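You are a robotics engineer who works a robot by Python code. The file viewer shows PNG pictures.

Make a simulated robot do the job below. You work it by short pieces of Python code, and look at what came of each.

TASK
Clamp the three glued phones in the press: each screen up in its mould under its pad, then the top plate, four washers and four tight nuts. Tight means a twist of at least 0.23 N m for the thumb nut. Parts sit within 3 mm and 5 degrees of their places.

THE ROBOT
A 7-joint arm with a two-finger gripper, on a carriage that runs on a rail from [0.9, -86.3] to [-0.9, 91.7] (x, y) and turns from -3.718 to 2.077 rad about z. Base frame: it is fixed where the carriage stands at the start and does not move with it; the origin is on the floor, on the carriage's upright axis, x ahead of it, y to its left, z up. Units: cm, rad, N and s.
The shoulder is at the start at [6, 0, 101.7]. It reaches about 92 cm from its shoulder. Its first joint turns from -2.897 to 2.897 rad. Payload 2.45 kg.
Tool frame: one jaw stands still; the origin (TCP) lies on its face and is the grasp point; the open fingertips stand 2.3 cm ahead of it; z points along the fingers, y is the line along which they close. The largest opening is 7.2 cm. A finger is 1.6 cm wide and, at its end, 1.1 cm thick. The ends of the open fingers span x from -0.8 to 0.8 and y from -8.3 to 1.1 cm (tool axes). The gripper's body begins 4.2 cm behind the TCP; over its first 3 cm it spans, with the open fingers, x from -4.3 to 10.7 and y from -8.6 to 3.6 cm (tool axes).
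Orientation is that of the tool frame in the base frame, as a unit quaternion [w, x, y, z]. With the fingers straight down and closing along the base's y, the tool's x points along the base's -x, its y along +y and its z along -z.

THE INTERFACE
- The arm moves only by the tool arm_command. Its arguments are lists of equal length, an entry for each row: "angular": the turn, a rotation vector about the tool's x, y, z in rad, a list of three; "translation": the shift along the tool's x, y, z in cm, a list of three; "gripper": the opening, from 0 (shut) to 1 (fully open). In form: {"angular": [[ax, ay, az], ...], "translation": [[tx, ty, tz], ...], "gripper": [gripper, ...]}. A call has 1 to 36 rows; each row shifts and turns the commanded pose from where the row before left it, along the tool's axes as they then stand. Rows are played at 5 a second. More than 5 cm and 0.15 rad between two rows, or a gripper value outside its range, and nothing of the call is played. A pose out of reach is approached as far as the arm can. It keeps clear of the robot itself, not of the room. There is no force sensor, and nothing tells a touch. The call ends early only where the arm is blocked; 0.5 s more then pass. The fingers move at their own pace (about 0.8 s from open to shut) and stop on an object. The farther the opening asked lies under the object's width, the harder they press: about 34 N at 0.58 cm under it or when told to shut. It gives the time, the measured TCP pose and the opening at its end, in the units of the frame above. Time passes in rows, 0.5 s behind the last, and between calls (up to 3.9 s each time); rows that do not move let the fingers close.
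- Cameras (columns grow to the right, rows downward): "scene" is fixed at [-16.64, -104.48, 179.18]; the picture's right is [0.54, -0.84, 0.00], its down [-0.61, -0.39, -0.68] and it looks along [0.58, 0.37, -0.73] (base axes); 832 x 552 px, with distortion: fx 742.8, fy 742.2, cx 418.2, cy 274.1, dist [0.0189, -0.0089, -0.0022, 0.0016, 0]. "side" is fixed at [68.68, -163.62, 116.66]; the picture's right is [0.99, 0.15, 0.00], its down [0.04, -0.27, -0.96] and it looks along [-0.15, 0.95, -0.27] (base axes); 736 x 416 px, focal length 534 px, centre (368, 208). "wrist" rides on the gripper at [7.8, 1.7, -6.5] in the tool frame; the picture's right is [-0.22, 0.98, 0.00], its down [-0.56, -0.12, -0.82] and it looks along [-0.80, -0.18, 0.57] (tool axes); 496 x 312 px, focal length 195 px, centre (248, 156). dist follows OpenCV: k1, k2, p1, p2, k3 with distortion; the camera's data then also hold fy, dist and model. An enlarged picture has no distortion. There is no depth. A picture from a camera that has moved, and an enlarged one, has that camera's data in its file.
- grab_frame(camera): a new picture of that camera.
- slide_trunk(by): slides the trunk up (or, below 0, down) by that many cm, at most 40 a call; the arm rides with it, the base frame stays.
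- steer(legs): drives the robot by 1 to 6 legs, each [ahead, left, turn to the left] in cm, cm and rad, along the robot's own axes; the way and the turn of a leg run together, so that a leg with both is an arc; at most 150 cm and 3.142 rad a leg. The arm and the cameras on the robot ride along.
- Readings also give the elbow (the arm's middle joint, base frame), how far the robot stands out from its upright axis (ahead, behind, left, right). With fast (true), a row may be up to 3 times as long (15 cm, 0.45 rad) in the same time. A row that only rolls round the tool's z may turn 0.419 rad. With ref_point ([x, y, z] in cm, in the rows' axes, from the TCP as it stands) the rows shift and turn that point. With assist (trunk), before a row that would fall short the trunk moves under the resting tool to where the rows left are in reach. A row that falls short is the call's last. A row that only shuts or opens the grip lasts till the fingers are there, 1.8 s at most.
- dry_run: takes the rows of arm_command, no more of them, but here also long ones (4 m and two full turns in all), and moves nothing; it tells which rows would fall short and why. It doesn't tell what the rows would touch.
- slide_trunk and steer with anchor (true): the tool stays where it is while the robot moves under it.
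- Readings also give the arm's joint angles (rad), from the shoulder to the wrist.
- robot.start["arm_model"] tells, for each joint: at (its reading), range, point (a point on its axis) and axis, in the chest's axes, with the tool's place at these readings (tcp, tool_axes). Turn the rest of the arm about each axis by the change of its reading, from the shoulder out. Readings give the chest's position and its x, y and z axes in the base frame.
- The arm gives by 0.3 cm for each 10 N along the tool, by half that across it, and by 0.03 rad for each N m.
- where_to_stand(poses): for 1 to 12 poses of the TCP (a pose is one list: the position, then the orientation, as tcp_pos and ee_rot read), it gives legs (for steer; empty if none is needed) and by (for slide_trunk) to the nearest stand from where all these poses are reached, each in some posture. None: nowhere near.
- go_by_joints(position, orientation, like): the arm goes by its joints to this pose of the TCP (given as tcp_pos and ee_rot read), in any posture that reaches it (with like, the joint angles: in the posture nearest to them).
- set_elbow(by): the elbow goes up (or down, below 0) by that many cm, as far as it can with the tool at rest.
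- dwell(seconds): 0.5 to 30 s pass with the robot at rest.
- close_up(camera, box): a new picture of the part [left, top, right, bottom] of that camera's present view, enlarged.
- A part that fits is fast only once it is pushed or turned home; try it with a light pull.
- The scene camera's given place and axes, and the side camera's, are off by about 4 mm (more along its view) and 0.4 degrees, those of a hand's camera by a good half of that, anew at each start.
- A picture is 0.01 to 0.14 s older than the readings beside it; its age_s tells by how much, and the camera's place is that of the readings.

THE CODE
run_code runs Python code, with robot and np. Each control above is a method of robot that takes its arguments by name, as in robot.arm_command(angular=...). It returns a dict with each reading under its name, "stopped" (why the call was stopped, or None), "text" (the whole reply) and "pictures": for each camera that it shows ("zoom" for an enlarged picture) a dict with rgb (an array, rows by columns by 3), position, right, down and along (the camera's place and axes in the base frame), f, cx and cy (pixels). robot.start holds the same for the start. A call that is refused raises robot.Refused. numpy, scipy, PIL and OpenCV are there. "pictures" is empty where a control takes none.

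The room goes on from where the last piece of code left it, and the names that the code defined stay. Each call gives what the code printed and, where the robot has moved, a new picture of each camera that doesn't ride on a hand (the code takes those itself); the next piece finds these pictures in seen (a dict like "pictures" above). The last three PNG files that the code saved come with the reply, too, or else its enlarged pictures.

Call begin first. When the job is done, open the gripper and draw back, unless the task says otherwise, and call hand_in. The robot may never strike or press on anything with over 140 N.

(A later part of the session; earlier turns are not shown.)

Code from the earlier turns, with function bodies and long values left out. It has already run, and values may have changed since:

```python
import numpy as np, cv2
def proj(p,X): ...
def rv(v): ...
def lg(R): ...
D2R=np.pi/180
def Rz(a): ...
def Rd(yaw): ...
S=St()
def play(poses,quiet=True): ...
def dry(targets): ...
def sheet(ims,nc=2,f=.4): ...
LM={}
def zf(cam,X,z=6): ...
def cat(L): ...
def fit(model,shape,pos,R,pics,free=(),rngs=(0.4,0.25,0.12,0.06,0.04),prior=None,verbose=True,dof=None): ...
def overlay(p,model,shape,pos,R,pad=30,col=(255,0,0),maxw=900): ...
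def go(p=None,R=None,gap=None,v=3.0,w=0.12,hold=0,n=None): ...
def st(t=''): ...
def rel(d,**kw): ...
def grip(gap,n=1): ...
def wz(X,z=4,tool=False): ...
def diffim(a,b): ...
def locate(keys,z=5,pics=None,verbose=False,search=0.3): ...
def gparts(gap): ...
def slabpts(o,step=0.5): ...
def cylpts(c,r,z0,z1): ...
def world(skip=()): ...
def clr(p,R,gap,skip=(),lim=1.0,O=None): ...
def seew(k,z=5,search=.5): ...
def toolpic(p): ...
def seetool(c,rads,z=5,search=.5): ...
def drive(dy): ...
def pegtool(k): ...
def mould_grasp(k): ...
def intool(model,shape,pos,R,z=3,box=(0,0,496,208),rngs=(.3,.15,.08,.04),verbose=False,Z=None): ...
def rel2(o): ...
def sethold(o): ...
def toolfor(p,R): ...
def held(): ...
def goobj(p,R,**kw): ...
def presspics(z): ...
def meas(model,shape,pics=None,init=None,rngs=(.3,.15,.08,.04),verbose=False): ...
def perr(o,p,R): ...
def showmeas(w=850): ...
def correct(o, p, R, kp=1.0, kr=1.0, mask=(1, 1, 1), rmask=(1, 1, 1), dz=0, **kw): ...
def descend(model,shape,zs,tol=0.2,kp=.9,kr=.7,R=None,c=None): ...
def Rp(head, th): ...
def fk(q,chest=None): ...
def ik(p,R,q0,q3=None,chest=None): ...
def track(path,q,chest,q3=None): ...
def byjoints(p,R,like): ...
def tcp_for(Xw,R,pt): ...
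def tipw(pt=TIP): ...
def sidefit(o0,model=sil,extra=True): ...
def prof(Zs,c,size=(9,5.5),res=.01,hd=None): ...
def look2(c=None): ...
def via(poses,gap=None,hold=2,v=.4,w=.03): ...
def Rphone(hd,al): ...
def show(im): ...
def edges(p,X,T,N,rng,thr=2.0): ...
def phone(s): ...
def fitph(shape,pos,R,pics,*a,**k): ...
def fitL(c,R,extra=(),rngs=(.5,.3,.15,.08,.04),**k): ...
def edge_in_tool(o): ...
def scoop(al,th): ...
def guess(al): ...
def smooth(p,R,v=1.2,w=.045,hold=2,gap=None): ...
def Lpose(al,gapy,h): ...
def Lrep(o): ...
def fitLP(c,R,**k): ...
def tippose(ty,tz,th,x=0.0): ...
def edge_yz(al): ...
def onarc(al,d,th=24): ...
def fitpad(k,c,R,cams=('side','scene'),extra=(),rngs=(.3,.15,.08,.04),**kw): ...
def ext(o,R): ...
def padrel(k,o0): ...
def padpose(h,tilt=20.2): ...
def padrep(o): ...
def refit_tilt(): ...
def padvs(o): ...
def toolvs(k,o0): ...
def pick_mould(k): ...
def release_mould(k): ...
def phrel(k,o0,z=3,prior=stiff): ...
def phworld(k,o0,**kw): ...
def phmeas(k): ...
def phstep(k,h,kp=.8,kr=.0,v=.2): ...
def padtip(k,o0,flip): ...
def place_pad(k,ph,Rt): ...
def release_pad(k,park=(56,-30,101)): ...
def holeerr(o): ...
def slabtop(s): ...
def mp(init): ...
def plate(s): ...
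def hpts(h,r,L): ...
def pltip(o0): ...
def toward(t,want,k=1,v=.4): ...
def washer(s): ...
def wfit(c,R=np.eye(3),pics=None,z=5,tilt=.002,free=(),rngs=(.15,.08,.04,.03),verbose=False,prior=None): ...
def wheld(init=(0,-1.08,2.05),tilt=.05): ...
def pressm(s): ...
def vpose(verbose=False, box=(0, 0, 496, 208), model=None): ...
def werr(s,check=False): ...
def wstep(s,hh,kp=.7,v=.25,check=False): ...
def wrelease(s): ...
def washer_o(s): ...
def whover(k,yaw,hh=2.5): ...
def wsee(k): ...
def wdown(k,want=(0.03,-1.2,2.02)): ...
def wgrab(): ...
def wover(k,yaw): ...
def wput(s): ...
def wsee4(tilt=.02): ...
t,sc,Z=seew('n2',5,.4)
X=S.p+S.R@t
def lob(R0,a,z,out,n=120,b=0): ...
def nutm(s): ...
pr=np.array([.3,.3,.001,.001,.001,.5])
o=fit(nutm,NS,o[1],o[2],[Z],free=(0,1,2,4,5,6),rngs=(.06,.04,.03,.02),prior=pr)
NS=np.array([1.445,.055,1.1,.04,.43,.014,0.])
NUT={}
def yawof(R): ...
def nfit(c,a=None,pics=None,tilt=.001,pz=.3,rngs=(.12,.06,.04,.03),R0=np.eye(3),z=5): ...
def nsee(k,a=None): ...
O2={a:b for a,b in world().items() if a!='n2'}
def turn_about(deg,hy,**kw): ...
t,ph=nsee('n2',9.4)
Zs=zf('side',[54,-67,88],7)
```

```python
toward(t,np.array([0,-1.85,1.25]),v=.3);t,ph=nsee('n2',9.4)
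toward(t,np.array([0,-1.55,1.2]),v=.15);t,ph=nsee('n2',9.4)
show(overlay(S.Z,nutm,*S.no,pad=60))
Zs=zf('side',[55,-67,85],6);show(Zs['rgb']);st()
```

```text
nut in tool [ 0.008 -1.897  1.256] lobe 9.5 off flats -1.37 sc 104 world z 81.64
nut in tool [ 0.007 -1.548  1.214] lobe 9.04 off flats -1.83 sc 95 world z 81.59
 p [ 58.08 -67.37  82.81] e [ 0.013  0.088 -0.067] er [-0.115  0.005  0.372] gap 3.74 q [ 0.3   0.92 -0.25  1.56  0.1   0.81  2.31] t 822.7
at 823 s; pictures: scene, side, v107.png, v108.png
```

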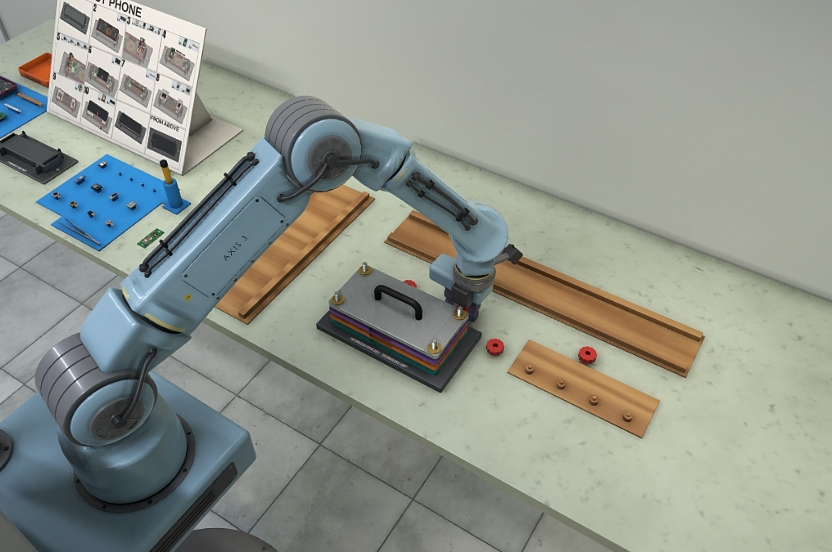

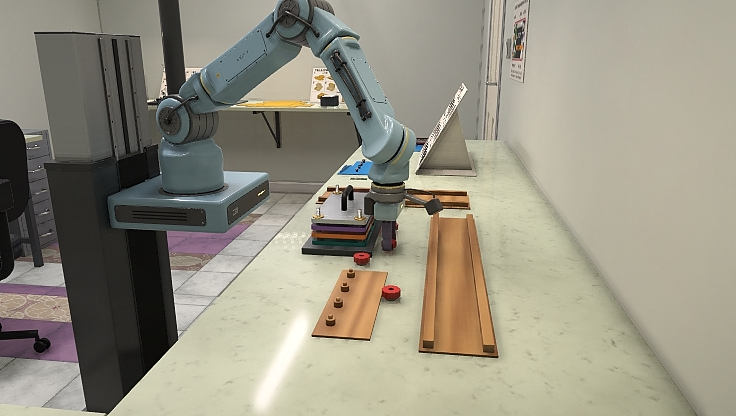

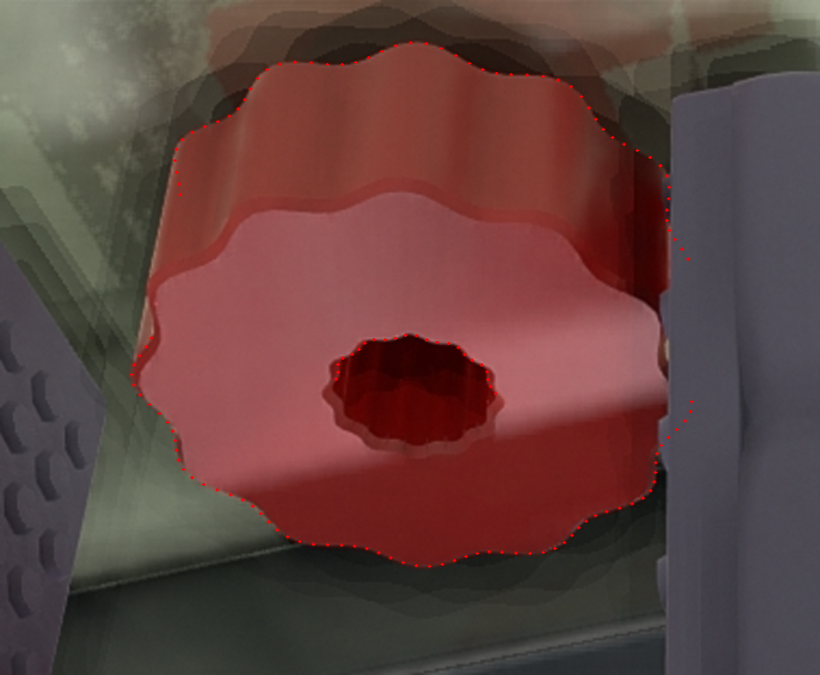

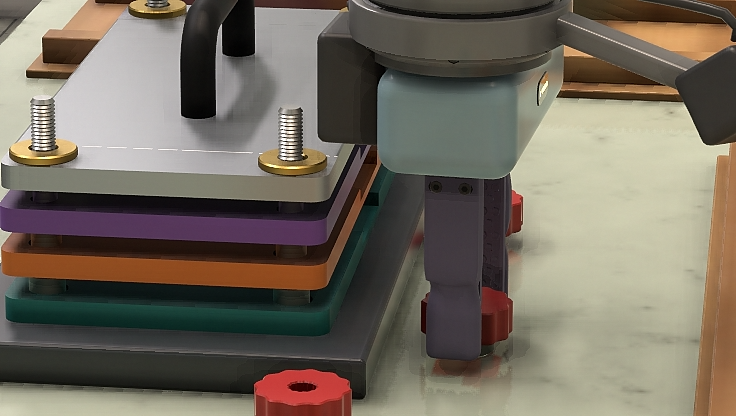

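```python
print([grip(g,3) for g in(3.15,2.8,2.45)])
def nheld(init=(0,-1.45,1.2),a=15,tilt=.03,verbose=True):
    R0=S.R@Rd(0).T;o=nfit(S.p+S.R@np.array(init),a,tilt=tilt,R0=R0);h=S.R.T@(o[1]-S.p);Rr=R0.T@o[2]
    n=S.R.T@o[2][:,2];ph=(yawof(Rr))%30
    if verbose: print('nut in tool',h,'tilt',np.round(n[:2]/D2R,2),'phase %.2f'%ph,'gap',S.gap,'sc',S.sc)
    S.ph=ph;return o,h
o,h=nheld()
rel((.1,0,1.5),v=.3,hold=1);o,h=nheld(h)
rel((1,0,13),v=1.5,hold=1);o,h=nheld(h)
show(overlay(S.Z,nutm,*o,pad=60))
```

```text
[3.19, 2.93, 2.86]
nut in tool [ 0.014 -1.483  1.204] tilt [0.01 0.27] phase 12.99 gap 2.86 sc 81
nut in tool [ 0.005 -1.487  1.215] tilt [0.08 0.31] phase 13.00 gap 2.86 sc 82
nut in tool [ 0.    -1.492  1.221] tilt [ 0.01 -0.08] phase 13.31 gap 2.86 sc 80
at 829 s; pictures: scene, side, v109.png
```

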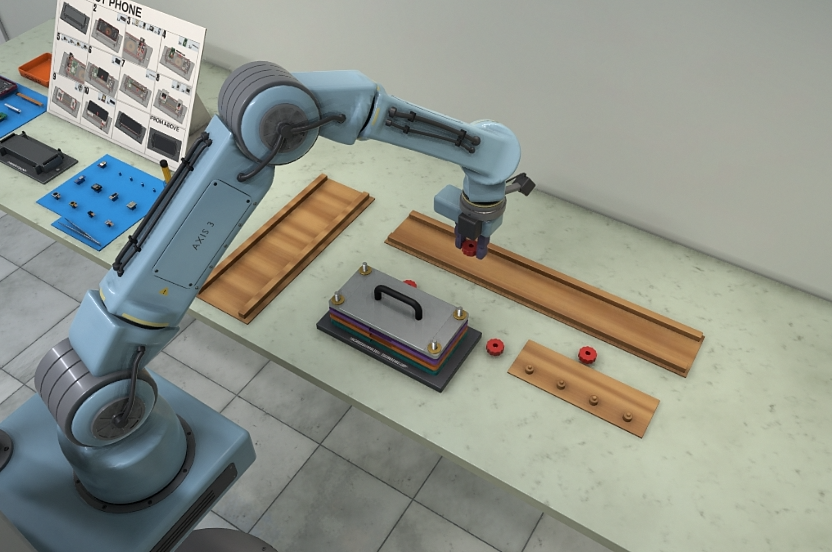

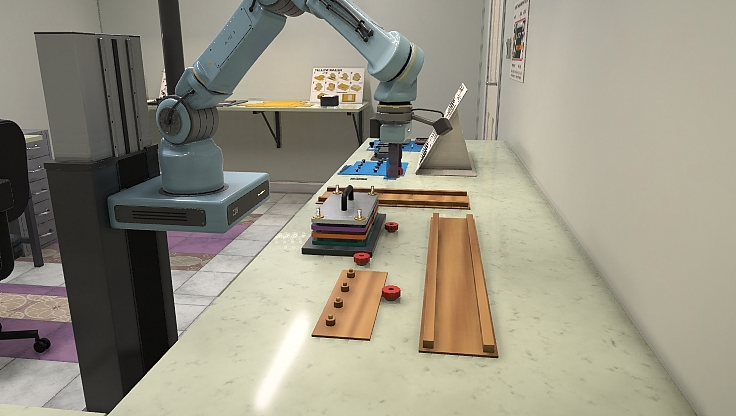

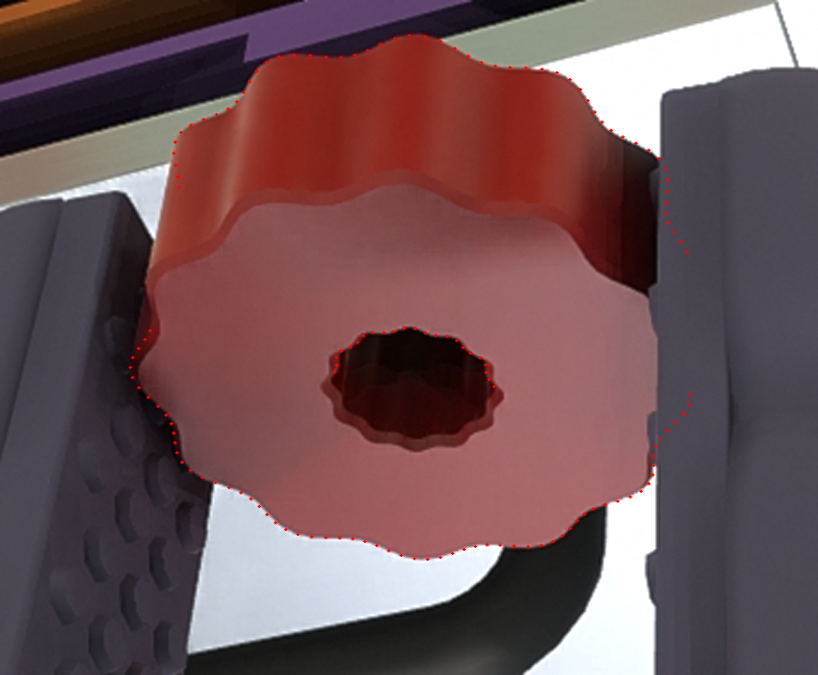

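```python
S.h=(np.array([.003,-1.488,1.215]),Rd(0).T.copy())
s=LM['s3'][0]
def ncheck(s):
    vp,vR=vpose();c=vp+vR@S.h[0];Rn=vR@Rd(0).T@Rz(S.ph)
    Ps=[zf('scene',c-[0,0,.8],12),zf('side',c-[0,0,.8],9)]
    o=fit(nutm,NS,c,Rn,Ps,rngs=(.08,.05,.03),prior=np.array([.3,.3,.3,.003,.003,.05]),verbose=False)
    print('vision',c-s,'ext-vision (tool axes)',vR.T@(o[1]-c),'reading',vp-S.p);S.e=c-s
    return [overlay(p,nutm,NS,c,Rn,pad=90) for p in Ps]
smooth(*toolfor(s+[0,0,7],Rz(-105)),v=2,w=.12)
goobj(s+[0,0,1.7+2.5],Rz(-105),v=1,hold=2);st()
ims=ncheck(s)
smooth(*toolfor(s+[0,0,1.7+2.5],Rz(-10)),w=.14);smooth(*toolfor(s+[0,0,1.7+2.5],Rz(65)),w=.14);st()
ims+=ncheck(s)
show(sheet(ims,2,.8))
smooth(*toolfor(s+[0,0,1.7+2.5],Rz(120)),w=.14);st()
print(dry([toolfor(s+[0,0,4.2],Rz(a)) for a in range(130,220,10)]))
```

```text
p [ 46.04 -68.72  93.99] e [-0.088 -0.111 -0.024] er [-0.161  0.021  0.368] gap 2.86 q [ 0.64  0.54  0.07  1.91 -0.27  0.8   1.08] t 834.5
vision [ 0.009 -0.104  4.178] ext-vision (tool axes) [ 0.051 -0.039 -0.023] reading [ 0.106  0.005 -0.01 ]
 p [ 43.35 -67.72  94.07] e [ 0.006 -0.131  0.056] er [ 0.07   0.316 -0.066] gap 2.86 q [ 1.17  0.61  0.76  2.01 -0.85  0.9  -1.4 ] t 842.5
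vision [-0.107 -0.071  4.223] ext-vision (tool axes) [ 0.079  0.005 -0.048] reading [-0.109  0.062 -0.03 ]
 p [ 43.36 -69.03  93.98] e [-0.041 -0.068 -0.034] er [-0.027  0.412 -0.001] gap 2.86 q [ 1.29  0.7   0.93  1.98 -1.03  1.01 -2.3 ] t 845.4
would fall short: row 6, 7, 8, 9 (row 6: joint 7 at its end (1 is at the shoulder); short by 0.4 cm and 0.209 rad; another posture of the arm reaches the last pose; with assist the robot looks for a place from which the rows are in reach)
at 845 s; pictures: scene, side, v110.png
```

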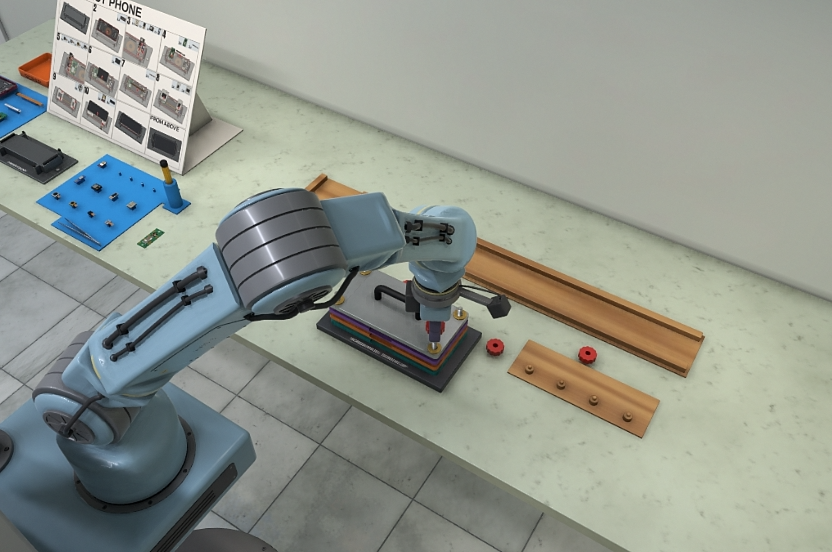

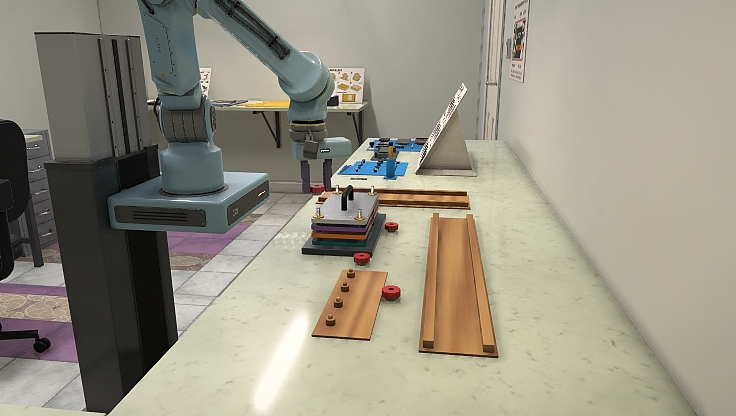

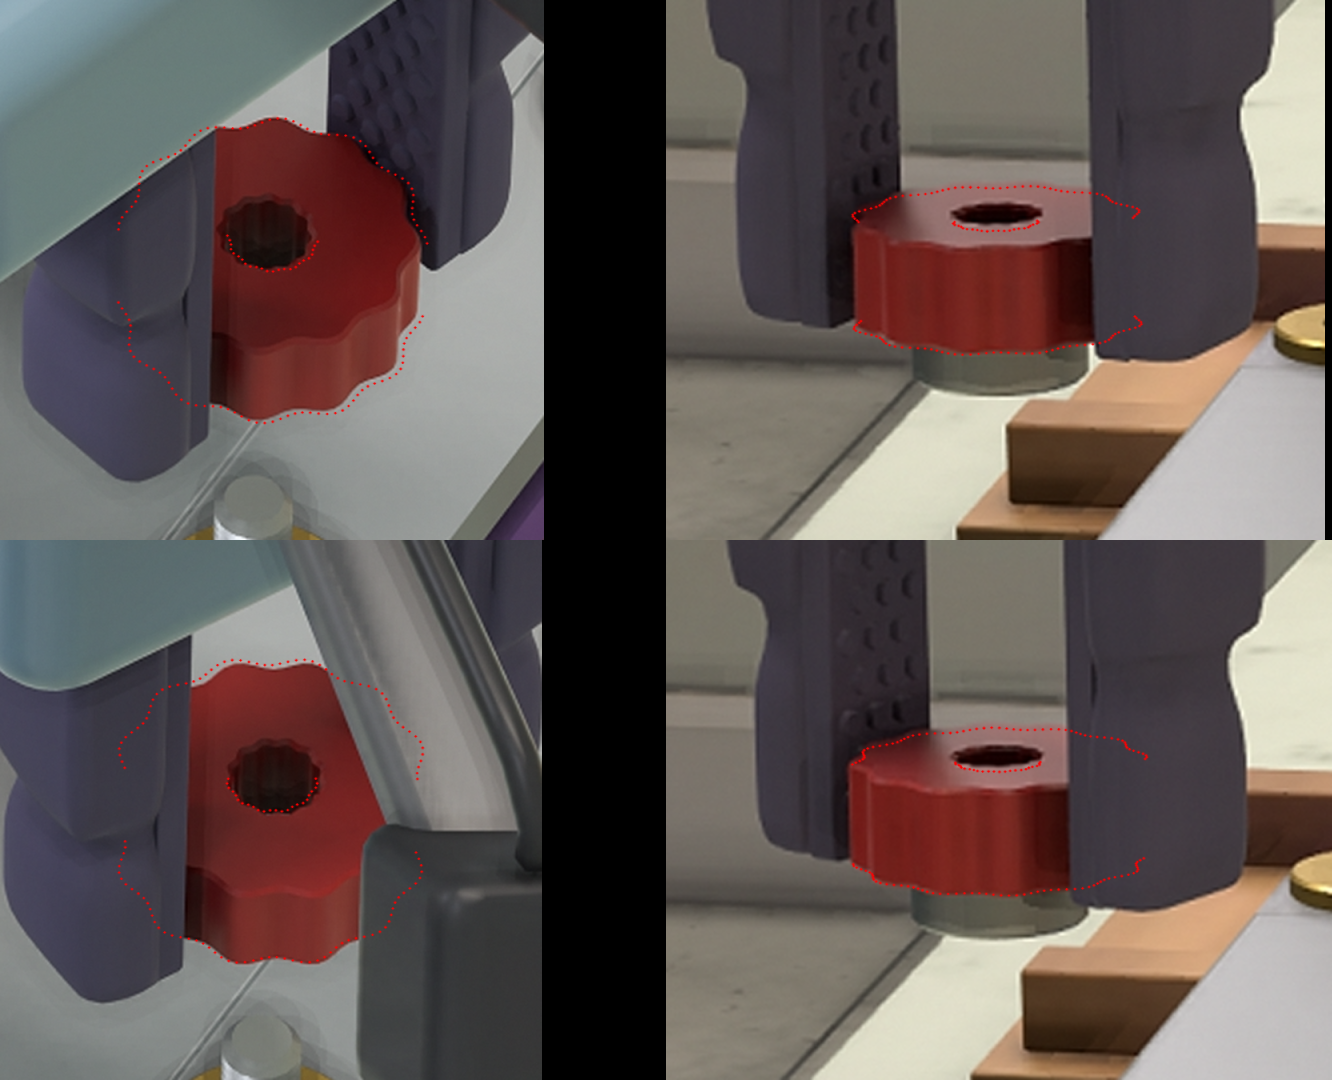

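```python
NS=np.array([1.435,.055,1.1,.04,.43,.014,0.])
smooth(*toolfor(s+[0,0,1.7+2.5],Rz(150)),w=.12);st()
o,h=nheld(S.h[0],13)
S.h=(np.array([.06,-1.48,1.17]),Rd(0).T.copy())
def nerr(s):
    vp,vR=vpose();e=vp+vR@S.h[0]-s;Rn=vR@S.h[1];S.tl=Rn[:2,2]/D2R;eb=e-1.7*Rn[:,2]
    print('  hub vs stud',eb,'tilt',np.round(S.tl,2),'yaw err %.2f'%(lg(vR@S.tR.T)[2]/D2R));S.e=eb;return eb
def nstep(s,hh,kp=.7,v=.25,kr=0):
    e=S.e;dR=rv(kr*np.array([S.tl[1],-S.tl[0],0])*D2R);c=S.tp+S.tR@(S.h[0]+[0,0,1.7])
    go(c+np.array([-kp*e[0],-kp*e[1],hh-e[2]])+dR@(S.tp-c),dR@S.tR,v=v,hold=2);return nerr(s)
e=nerr(s)
for hh,kp,kr in((1.2,.8,.8),(.6,.6,0),(.25,.5,0)): e=nstep(s,hh,kp,kr=kr)
show(overlay(S.Zp,pressm,*S.po,maxw=1200))
show(sheet(ncheck(s),2,1));S.e=e
```

```text
p [ 43.84 -69.59  94.07] e [-0.105 -0.082  0.056] er [0.03  0.111 0.093] gap 2.86 q [ 1.33  0.76  1.01  1.96 -1.12  1.08 -2.8 ] t 847.5
nut in tool [ 0.033 -1.475  1.185] tilt [-0.15  0.18] phase 13.01 gap 2.86 sc 83
  hub vs stud [-0.133 -0.137  2.557] tilt [0.1  0.01] yaw err 0.23
  hub vs stud [0.094 0.005 1.198] tilt [0.09 0.05] yaw err 0.19
  hub vs stud [ 0.016 -0.103  0.67 ] tilt [0.13 0.34] yaw err 0.34
  hub vs stud [-0.132  0.069  0.188] tilt [0.08 0.09] yaw err 0.19
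vision [-0.124  0.072  1.882] ext-vision (tool axes) [ 0.008  0.051 -0.018] reading [-0.038  0.018  0.003]
at 851 s; pictures: scene, side, v111.png, v112.png
```

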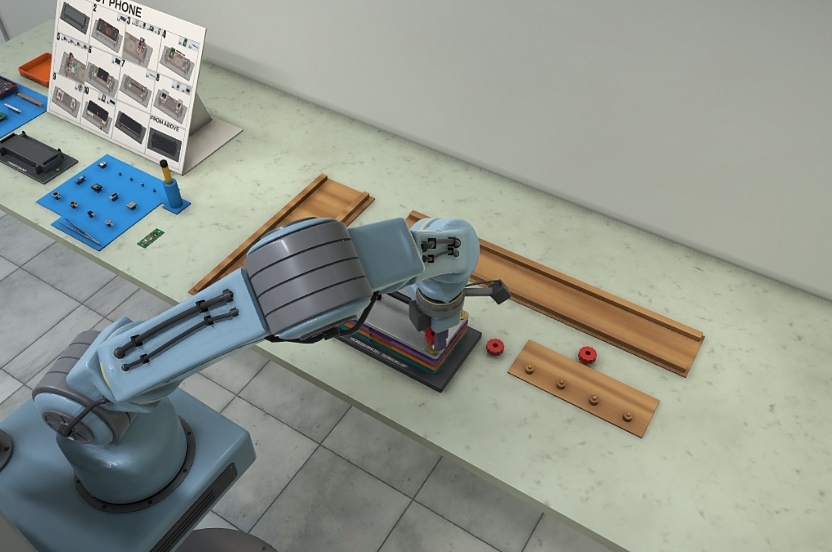

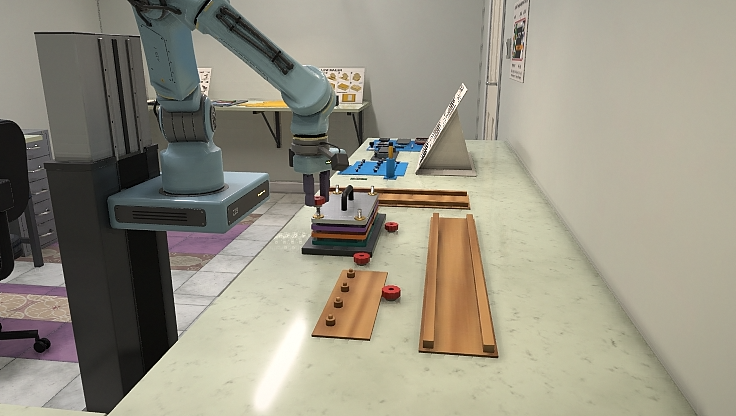

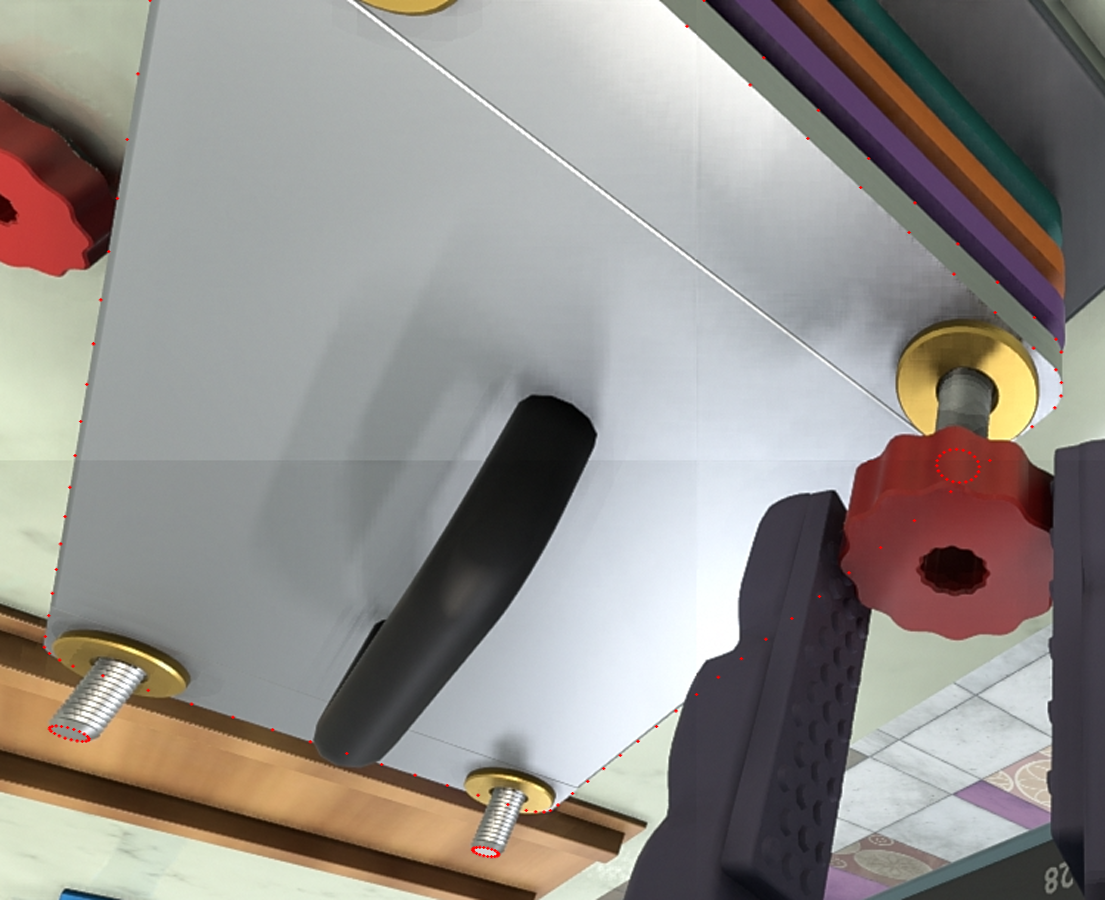

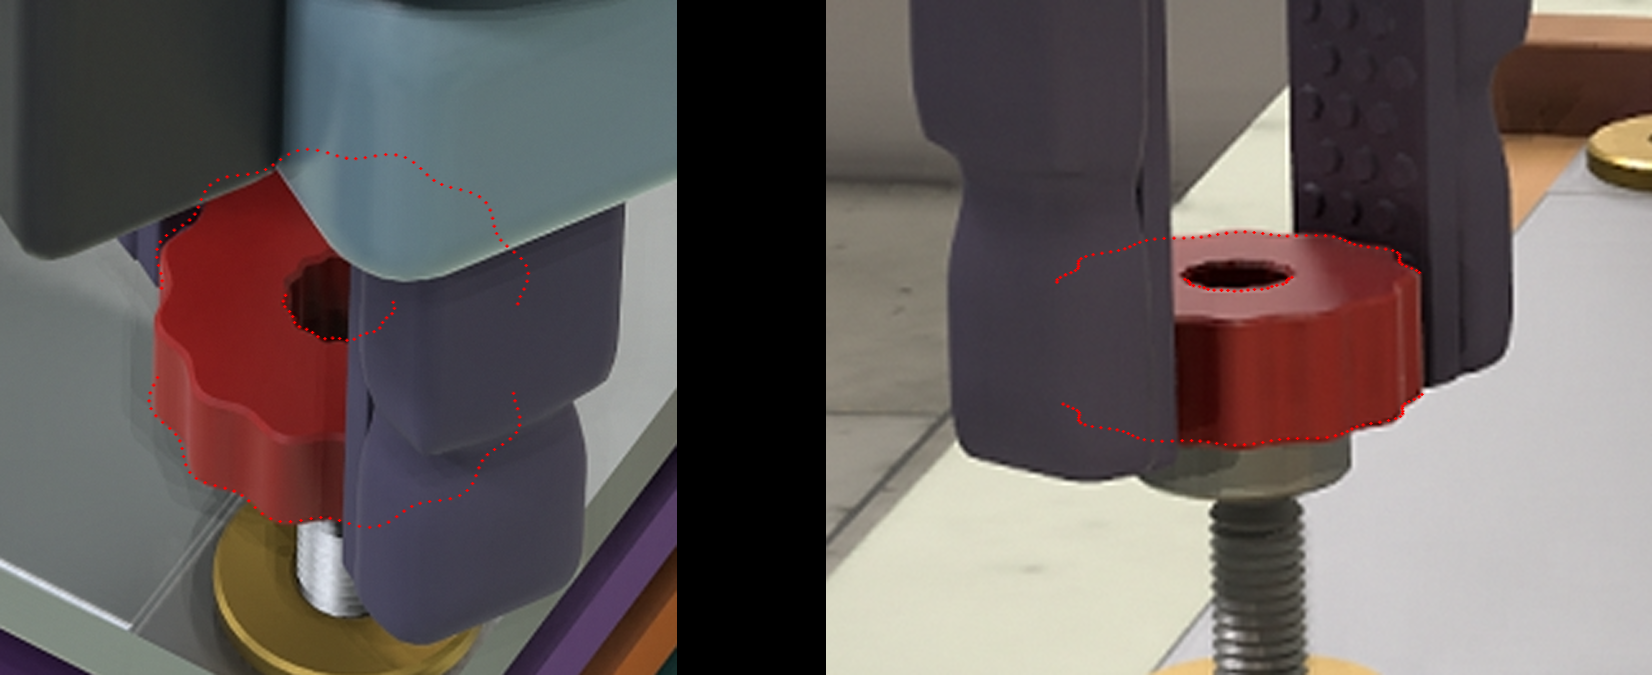

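```python
for i in range(5):
    e=nstep(s,.17,.45,v=.1)
    if np.hypot(*e[:2])<.065: break
z0=S.tp[2]-e[2]
for hh in(.02,-.1,-.2,-.3):
    rel(np.array([-.3*e[0],-.3*e[1],z0+hh-S.tp[2]]),v=.08,hold=2);e=nerr(s);print('cmd',hh)
    if e[2]-hh>.16: break
o,h=nheld(S.h[0],13)
show(sheet(ncheck(s),2,1));S.e=e
```

```text
hub vs stud [-0.013 -0.054  0.263] tilt [0.13 0.29] yaw err 0.36
  hub vs stud [ 0.04  -0.015 -0.094] tilt [0.12 0.08] yaw err 0.20
cmd 0.02
  hub vs stud [ 0.036  0.061 -0.283] tilt [0.15 0.01] yaw err 0.34
cmd -0.1
  hub vs stud [ 0.015  0.018 -0.329] tilt [0.11 0.05] yaw err 0.21
cmd -0.2
  hub vs stud [ 0.006  0.01  -0.423] tilt [0.12 0.1 ] yaw err 0.18
cmd -0.3
nut in tool [ 0.037 -1.472  1.181] tilt [-0.17  0.22] phase 12.98 gap 2.86 sc 82
vision [0.011 0.012 1.275] ext-vision (tool axes) [ 0.002  0.05  -0.016] reading [0.007 0.009 0.038]
at 856 s; pictures: scene, side, v113.png
```

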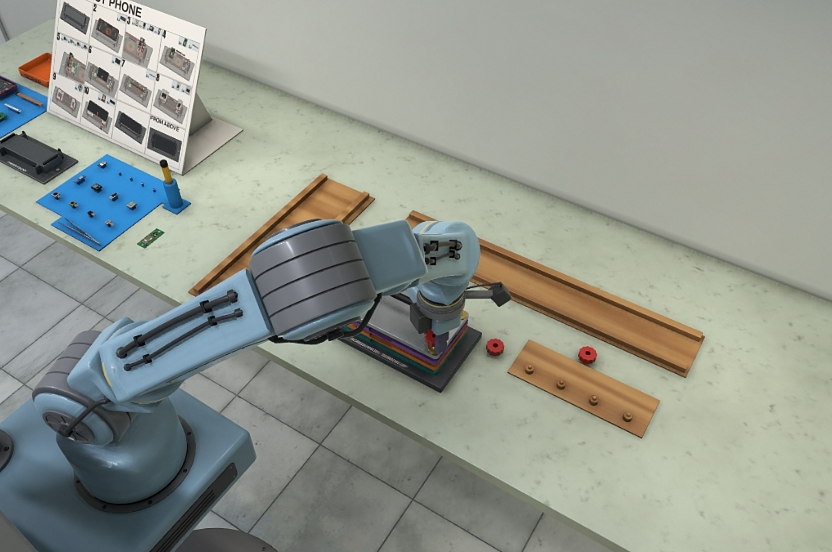

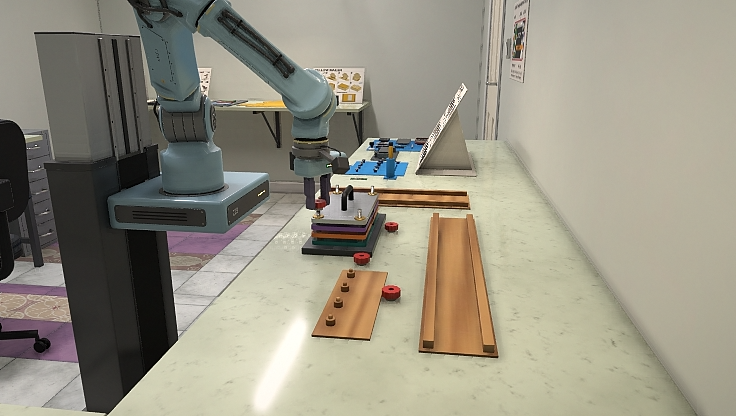

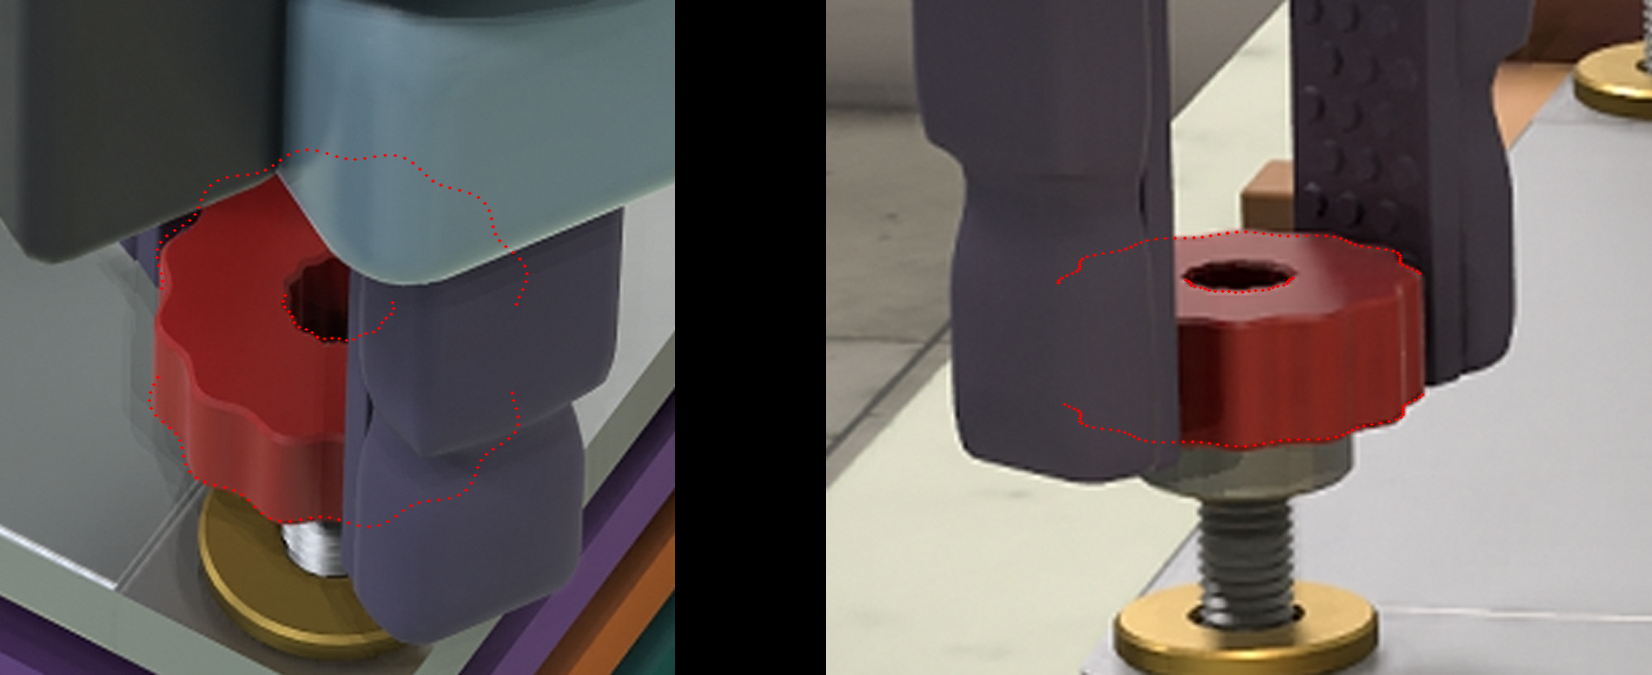

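```python
for hh in(-.42,-.54,-.66,-.78,-.9,-1.02):
    rel(np.array([-.3*e[0],-.3*e[1],z0+hh-S.tp[2]]),v=.08,hold=2);e=nerr(s);print('cmd',hh)
    if e[2]-hh>.04: break
o,h=nheld(S.h[0],13)
show(sheet(ncheck(s),2,1));S.e=e;st()
```

```text
hub vs stud [-0.047 -0.012 -0.525] tilt [0.09 0.02] yaw err 0.20
cmd -0.42
  hub vs stud [-0.068 -0.024 -0.598] tilt [0.07 0.17] yaw err 0.14
cmd -0.54
  hub vs stud [ 0.134  0.036 -0.793] tilt [0.21 0.02] yaw err 0.49
cmd -0.66
  hub vs stud [ 0.068 -0.002 -0.939] tilt [ 0.19 -0.07] yaw err 0.53
cmd -0.78
  hub vs stud [ 0.153  0.056 -1.05 ] tilt [ 0.2  -0.07] yaw err 0.54
cmd -0.9
  hub vs stud [-0.04  -0.002 -1.088] tilt [0.09 0.09] yaw err 0.17
cmd -1.02
nut in tool [ 0.043 -1.47   1.177] tilt [-0.16  0.21] phase 13.04 gap 2.86 sc 82
vision [-0.042 -0.002  0.618] ext-vision (tool axes) [0.006 0.032 0.01 ] reading [-0.097 -0.025 -0.02 ]
 p [ 43.96 -69.45  90.41] e [ 0.015 -0.046  0.074] er [0.019 0.194 0.093] gap 2.86 q [ 1.29  0.81  0.95  1.98 -1.17  1.   -2.71] t 861.3
at 861 s; pictures: scene, side, v114.png
```

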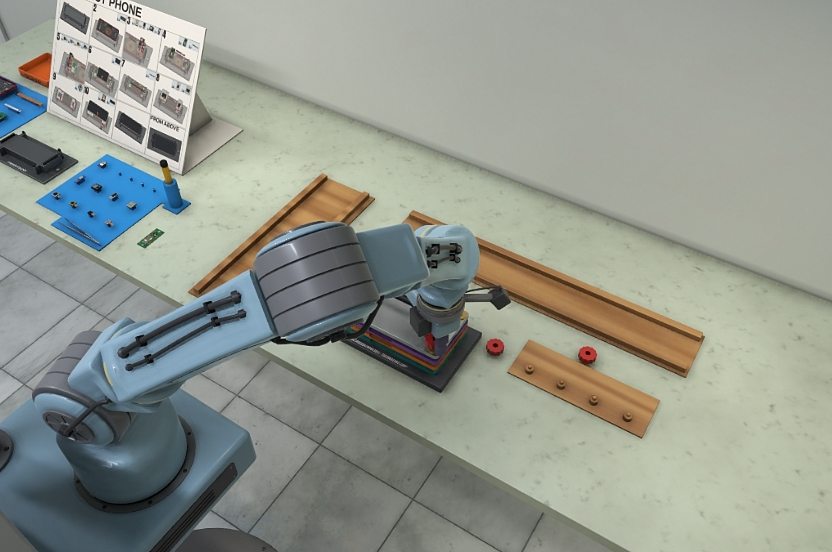

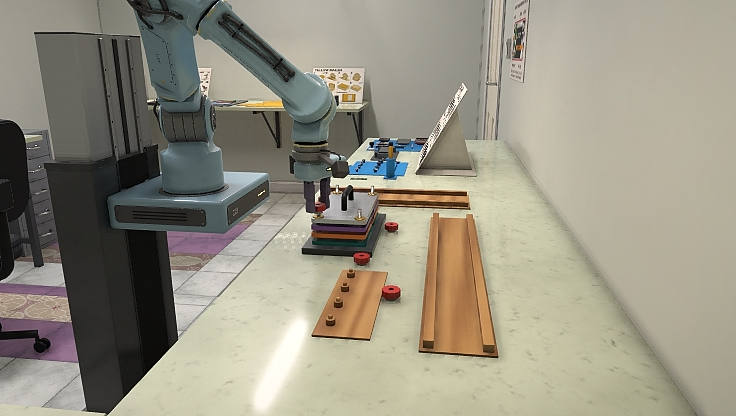

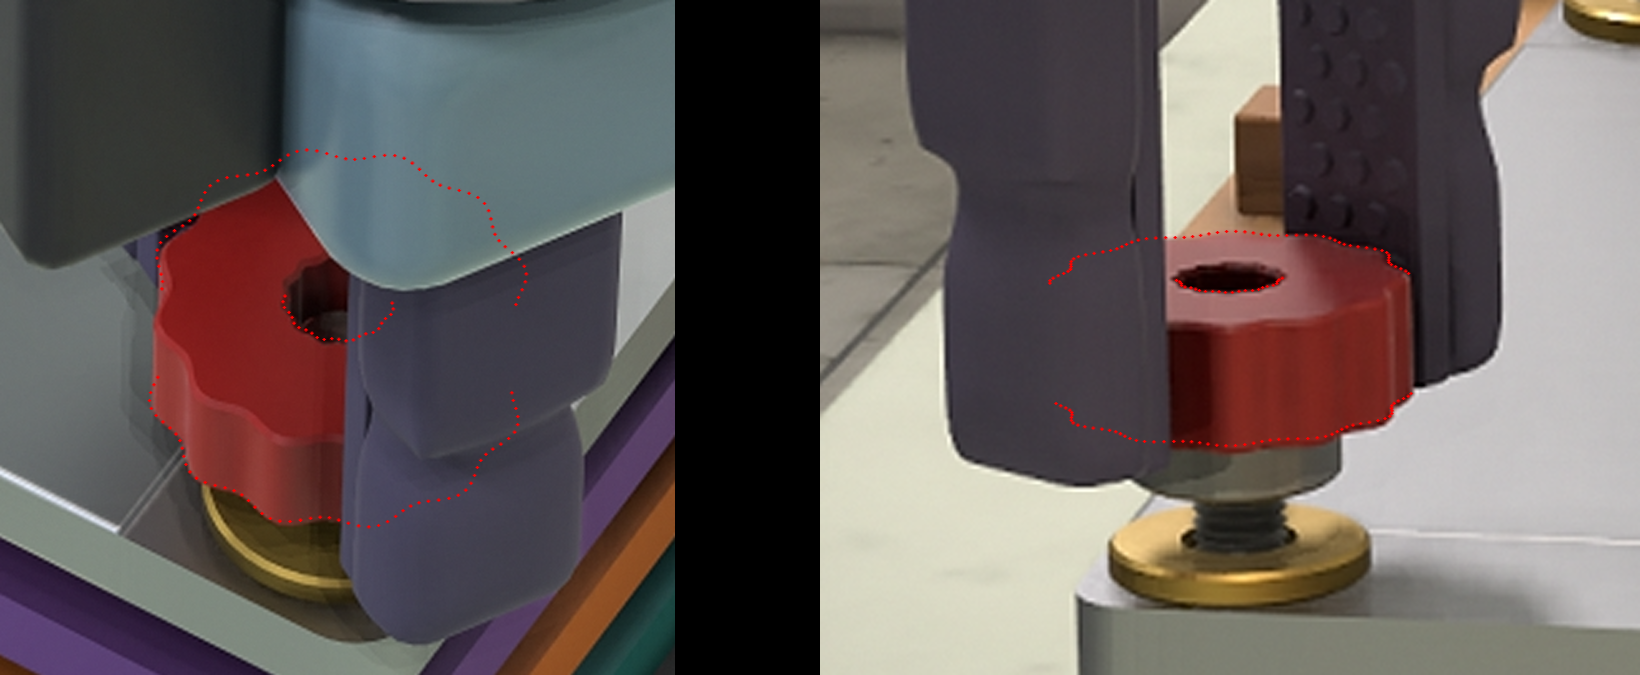

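```python
for hh in(-1.14,-1.26,-1.38,-1.5,-1.62):
    rel(np.array([-.2*e[0],-.2*e[1],z0+hh-S.tp[2]]),v=.08,hold=2);e=nerr(s);print('cmd',hh)
    if e[2]-hh>.03: break
o,h=nheld(S.h[0],13)
show(sheet(ncheck(s),2,1));S.e=e;st()
```

```text
hub vs stud [ 0.003  0.049 -1.285] tilt [ 0.1  -0.04] yaw err 0.25
cmd -1.14
  hub vs stud [ 0.001  0.048 -1.282] tilt [ 0.09 -0.02] yaw err 0.24
cmd -1.26
  hub vs stud [ 0.002  0.045 -1.279] tilt [ 0.07 -0.08] yaw err 0.28
cmd -1.38
nut in tool [ 0.039 -1.474  1.224] tilt [0.03 0.2 ] phase 12.98 gap 2.86 sc 82
vision [0.003 0.042 0.423] ext-vision (tool axes) [-0.002  0.052  0.007] reading [-0.01   0.014 -0.119]
 p [ 43.92 -69.45  90.31] e [-0.032 -0.028  0.334] er [0.1   0.054 0.093] gap 2.86 q [ 1.28  0.82  0.95  1.98 -1.17  0.99 -2.71] t 864.0
at 864 s; pictures: scene, side, v115.png
```

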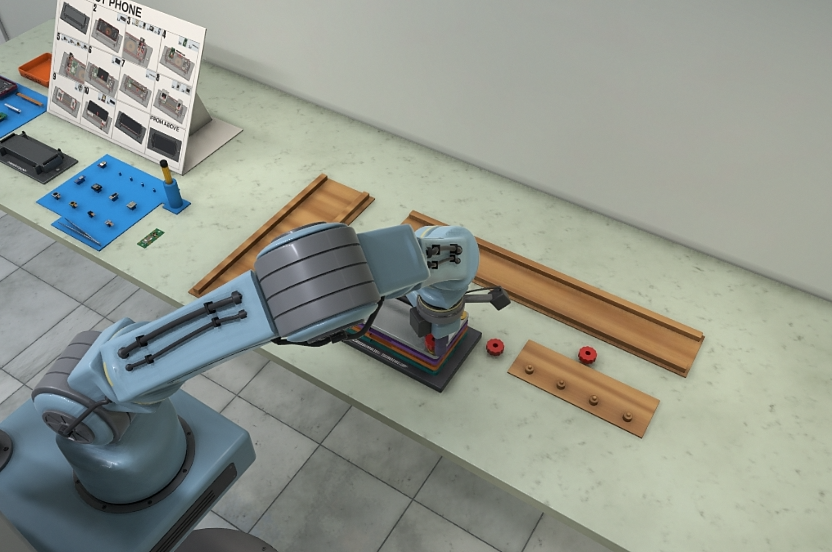

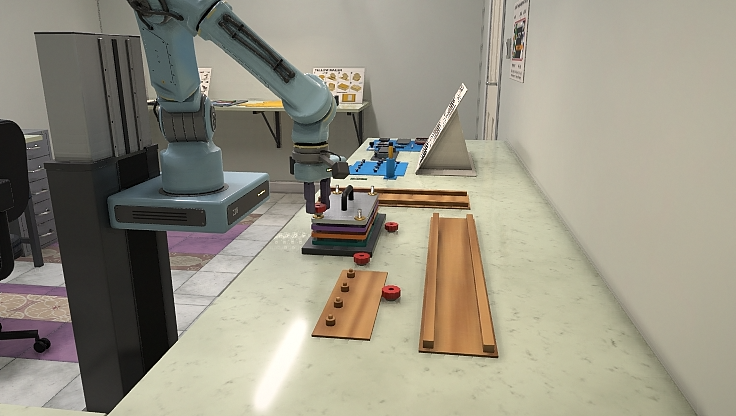

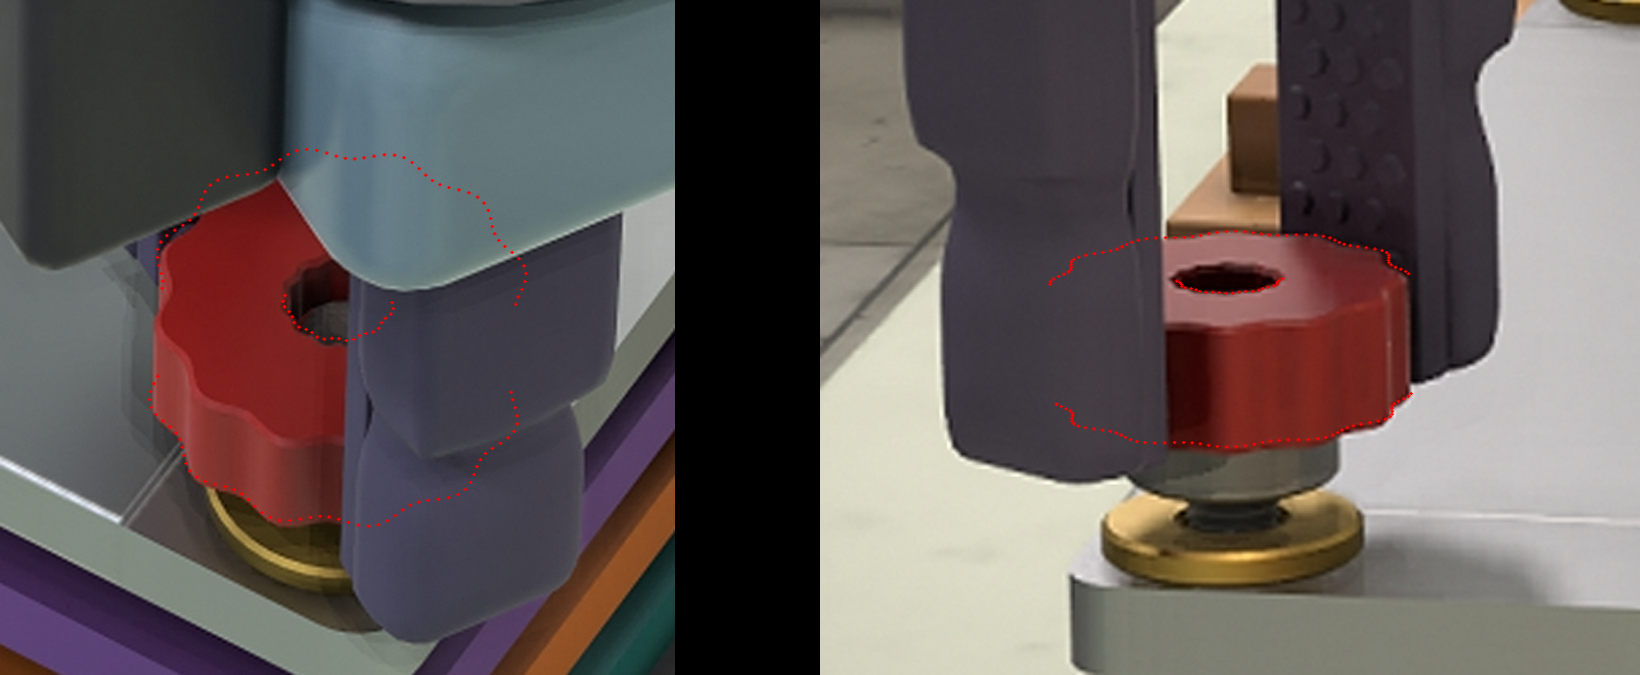

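```python
print('cmd centre',S.cp+S.cR@S.h[0]-s,'cmd tilt',S.cR[:2,2]/D2R,'yaw',yawof(S.cR)+180,S.off,lg(S.offR)/D2R)
S.off=np.zeros(3);S.offR=np.eye(3)
class N: pass
N.yaw=150.;N.z=S.vp[2]-.05;N.c=s[:2]+[.01,0];N.hy=-1.48;N.hx=.04
def npose(yaw,z,hy=None):
    R=Rd(yaw);return np.r_[N.c,z]-R@np.array([N.hx,N.hy if hy is None else hy,0]),R
def nturn(deg,pitch=.125,w=7.,hold=2,hy=None):
    n=max(1,int(np.ceil(abs(deg)/w)));ps=[]
    for i in range(1,n+1): ps.append((*npose(N.yaw-deg*i/n,N.z-pitch*deg/360*i/n,hy),S.g))
    N.yaw-=deg;N.z-=pitch*deg/360;S.tp,S.tR=ps[-1][0].copy(),ps[-1][1].copy();play(ps+[ps[-1]]*hold)
def nstate(s,a=None):
    vp,vR=vpose();o,h=nheld(S.h[0],S.ph if a is None else a,verbose=False);c=vp+vR@h-s
    lag=lg(vR@S.cR.T)/D2R;N.top=c[2];N.lag=lag[2]
    print('yaw %.0f'%N.yaw,'nut',c,'in tool',h,'ph %.2f'%S.ph,'z-cmd %.3f'%(vp[2]-S.cp[2]),'lag',np.round(lag,2),'read %.2f'%(lg(S.R@S.cR.T)[2]/D2R),'gap',S.gap,'q7 %.2f'%S.q[6]);return c
nturn(0);nstate(s)
for i in range(3):
    nturn(60);nstate(s)
```

```text
cmd centre [0.045 0.03  0.157] cmd tilt [0.082 0.08 ] yaw 150.09993437938732 [-0.007 -0.024 -0.053] [0.069 0.001 0.1  ]
yaw 150 nut [-0.018  0.05   0.364] in tool [ 0.039 -1.477  1.225] ph 13.01 z-cmd 0.045 lag [0.07 0.03 0.27] read 0.09 gap 2.86 q7 -2.71
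yaw 90 nut [-0.019  0.009  0.407] in tool [ 0.043 -1.473  1.215] ph 12.68 z-cmd 0.105 lag [0.36 0.13 0.31] read 0.24 gap 2.86 q7 -1.70
yaw 30 nut [-0.036  0.01   0.392] in tool [ 0.04  -1.469  1.204] ph 12.76 z-cmd 0.094 lag [-0.07 -0.03 -0.03] read 0.02 gap 2.86 q7 -0.74
yaw -30 nut [-0.034  0.027  0.379] in tool [ 0.028 -1.466  1.209] ph 12.83 z-cmd 0.103 lag [-0.24 -0.01  0.09] read 0.09 gap 2.86 q7 0.12
at 872 s; pictures: scene, side, 2278_zoom.png, 2279_zoom.png, 2280_zoom.png
```

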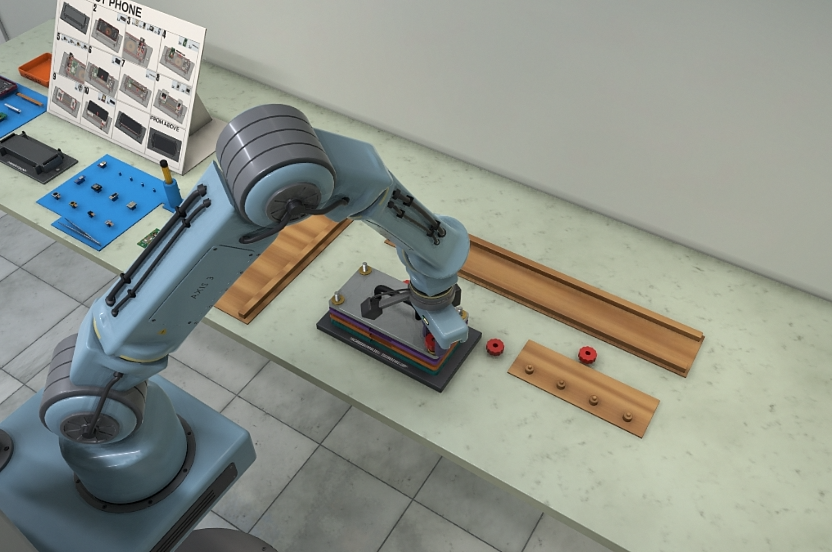

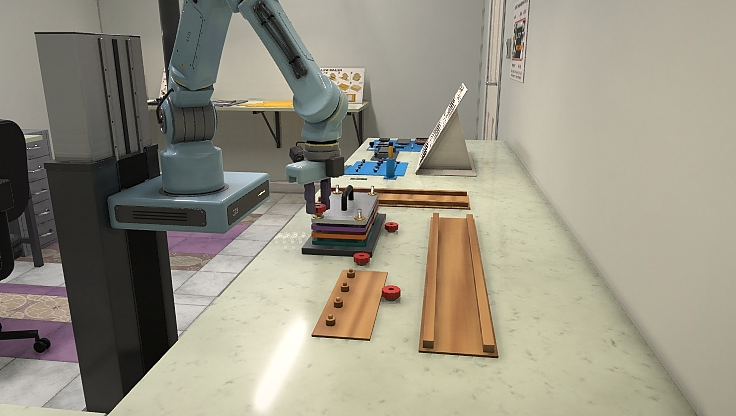

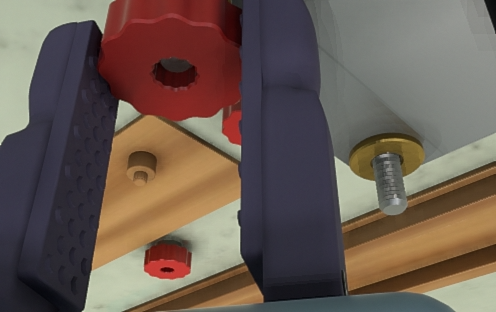

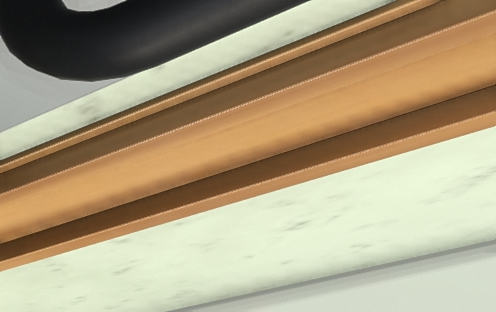

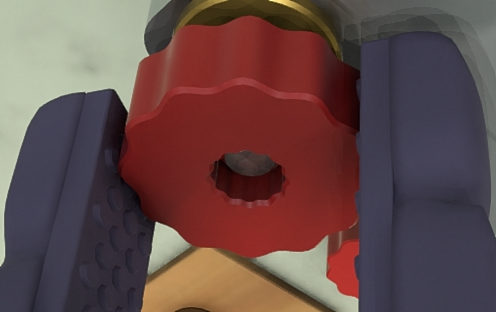

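```python
def nside(s,top=None,a=None,show_=False,cams=('side',)):
    c=s+[0,0,N.top if top is None else top];Ps=[zf(cam,s+[0,0,-.6],9 if cam=='side' else 12) for cam in cams]
    Rn=Rz(N.yaw+S.ph if a is None else a)
    o=fit(nutm,NS*[.99,1,1.02,1,1,1,1],c,Rn,Ps,rngs=(.08,.05,.03),prior=np.array([.05,.003,.3,.001,.001,.05]),verbose=False);S.so=o;S.sp=Ps
    print('   side: nut',o[1]-s,'yaw %.1f'%(yawof(o[2])%30))
    if show_: show(sheet([overlay(p,nutm,*o,pad=110) for p in Ps],len(Ps),1))
    return o[1][2]-s[2]
nside(s)
for i in range(3):
    nturn(60 if i<2 else 30);nstate(s);nside(s,show_=i==2)
```

```text
side: nut [-0.007 -0.     0.366] yaw 14.3
yaw -90 nut [-0.01  -0.002  0.326] in tool [ 0.019 -1.476  1.226] ph 13.15 z-cmd 0.087 lag [ 0.29  0.23 -0.28] read -0.16 gap 2.86 q7 0.91
   side: nut [-0.021 -0.     0.342] yaw 12.7
yaw -150 nut [-0.173 -0.016  0.135] in tool [ 0.029 -1.473  1.218] ph 13.08 z-cmd -0.090 lag [ 0.06  0.24 -0.18] read -0.34 gap 2.86 q7 1.67
   side: nut [0.094 0.    0.139] yaw 11.3
yaw -180 nut [-0.134  0.057  0.15 ] in tool [ 0.033 -1.471  1.211] ph 13.13 z-cmd -0.070 lag [ 0.14  0.25 -0.13] read -0.11 gap 2.86 q7 2.05
   side: nut [-0.04  -0.     0.199] yaw 11.7
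at 878 s; pictures: scene, side, v116.png
```

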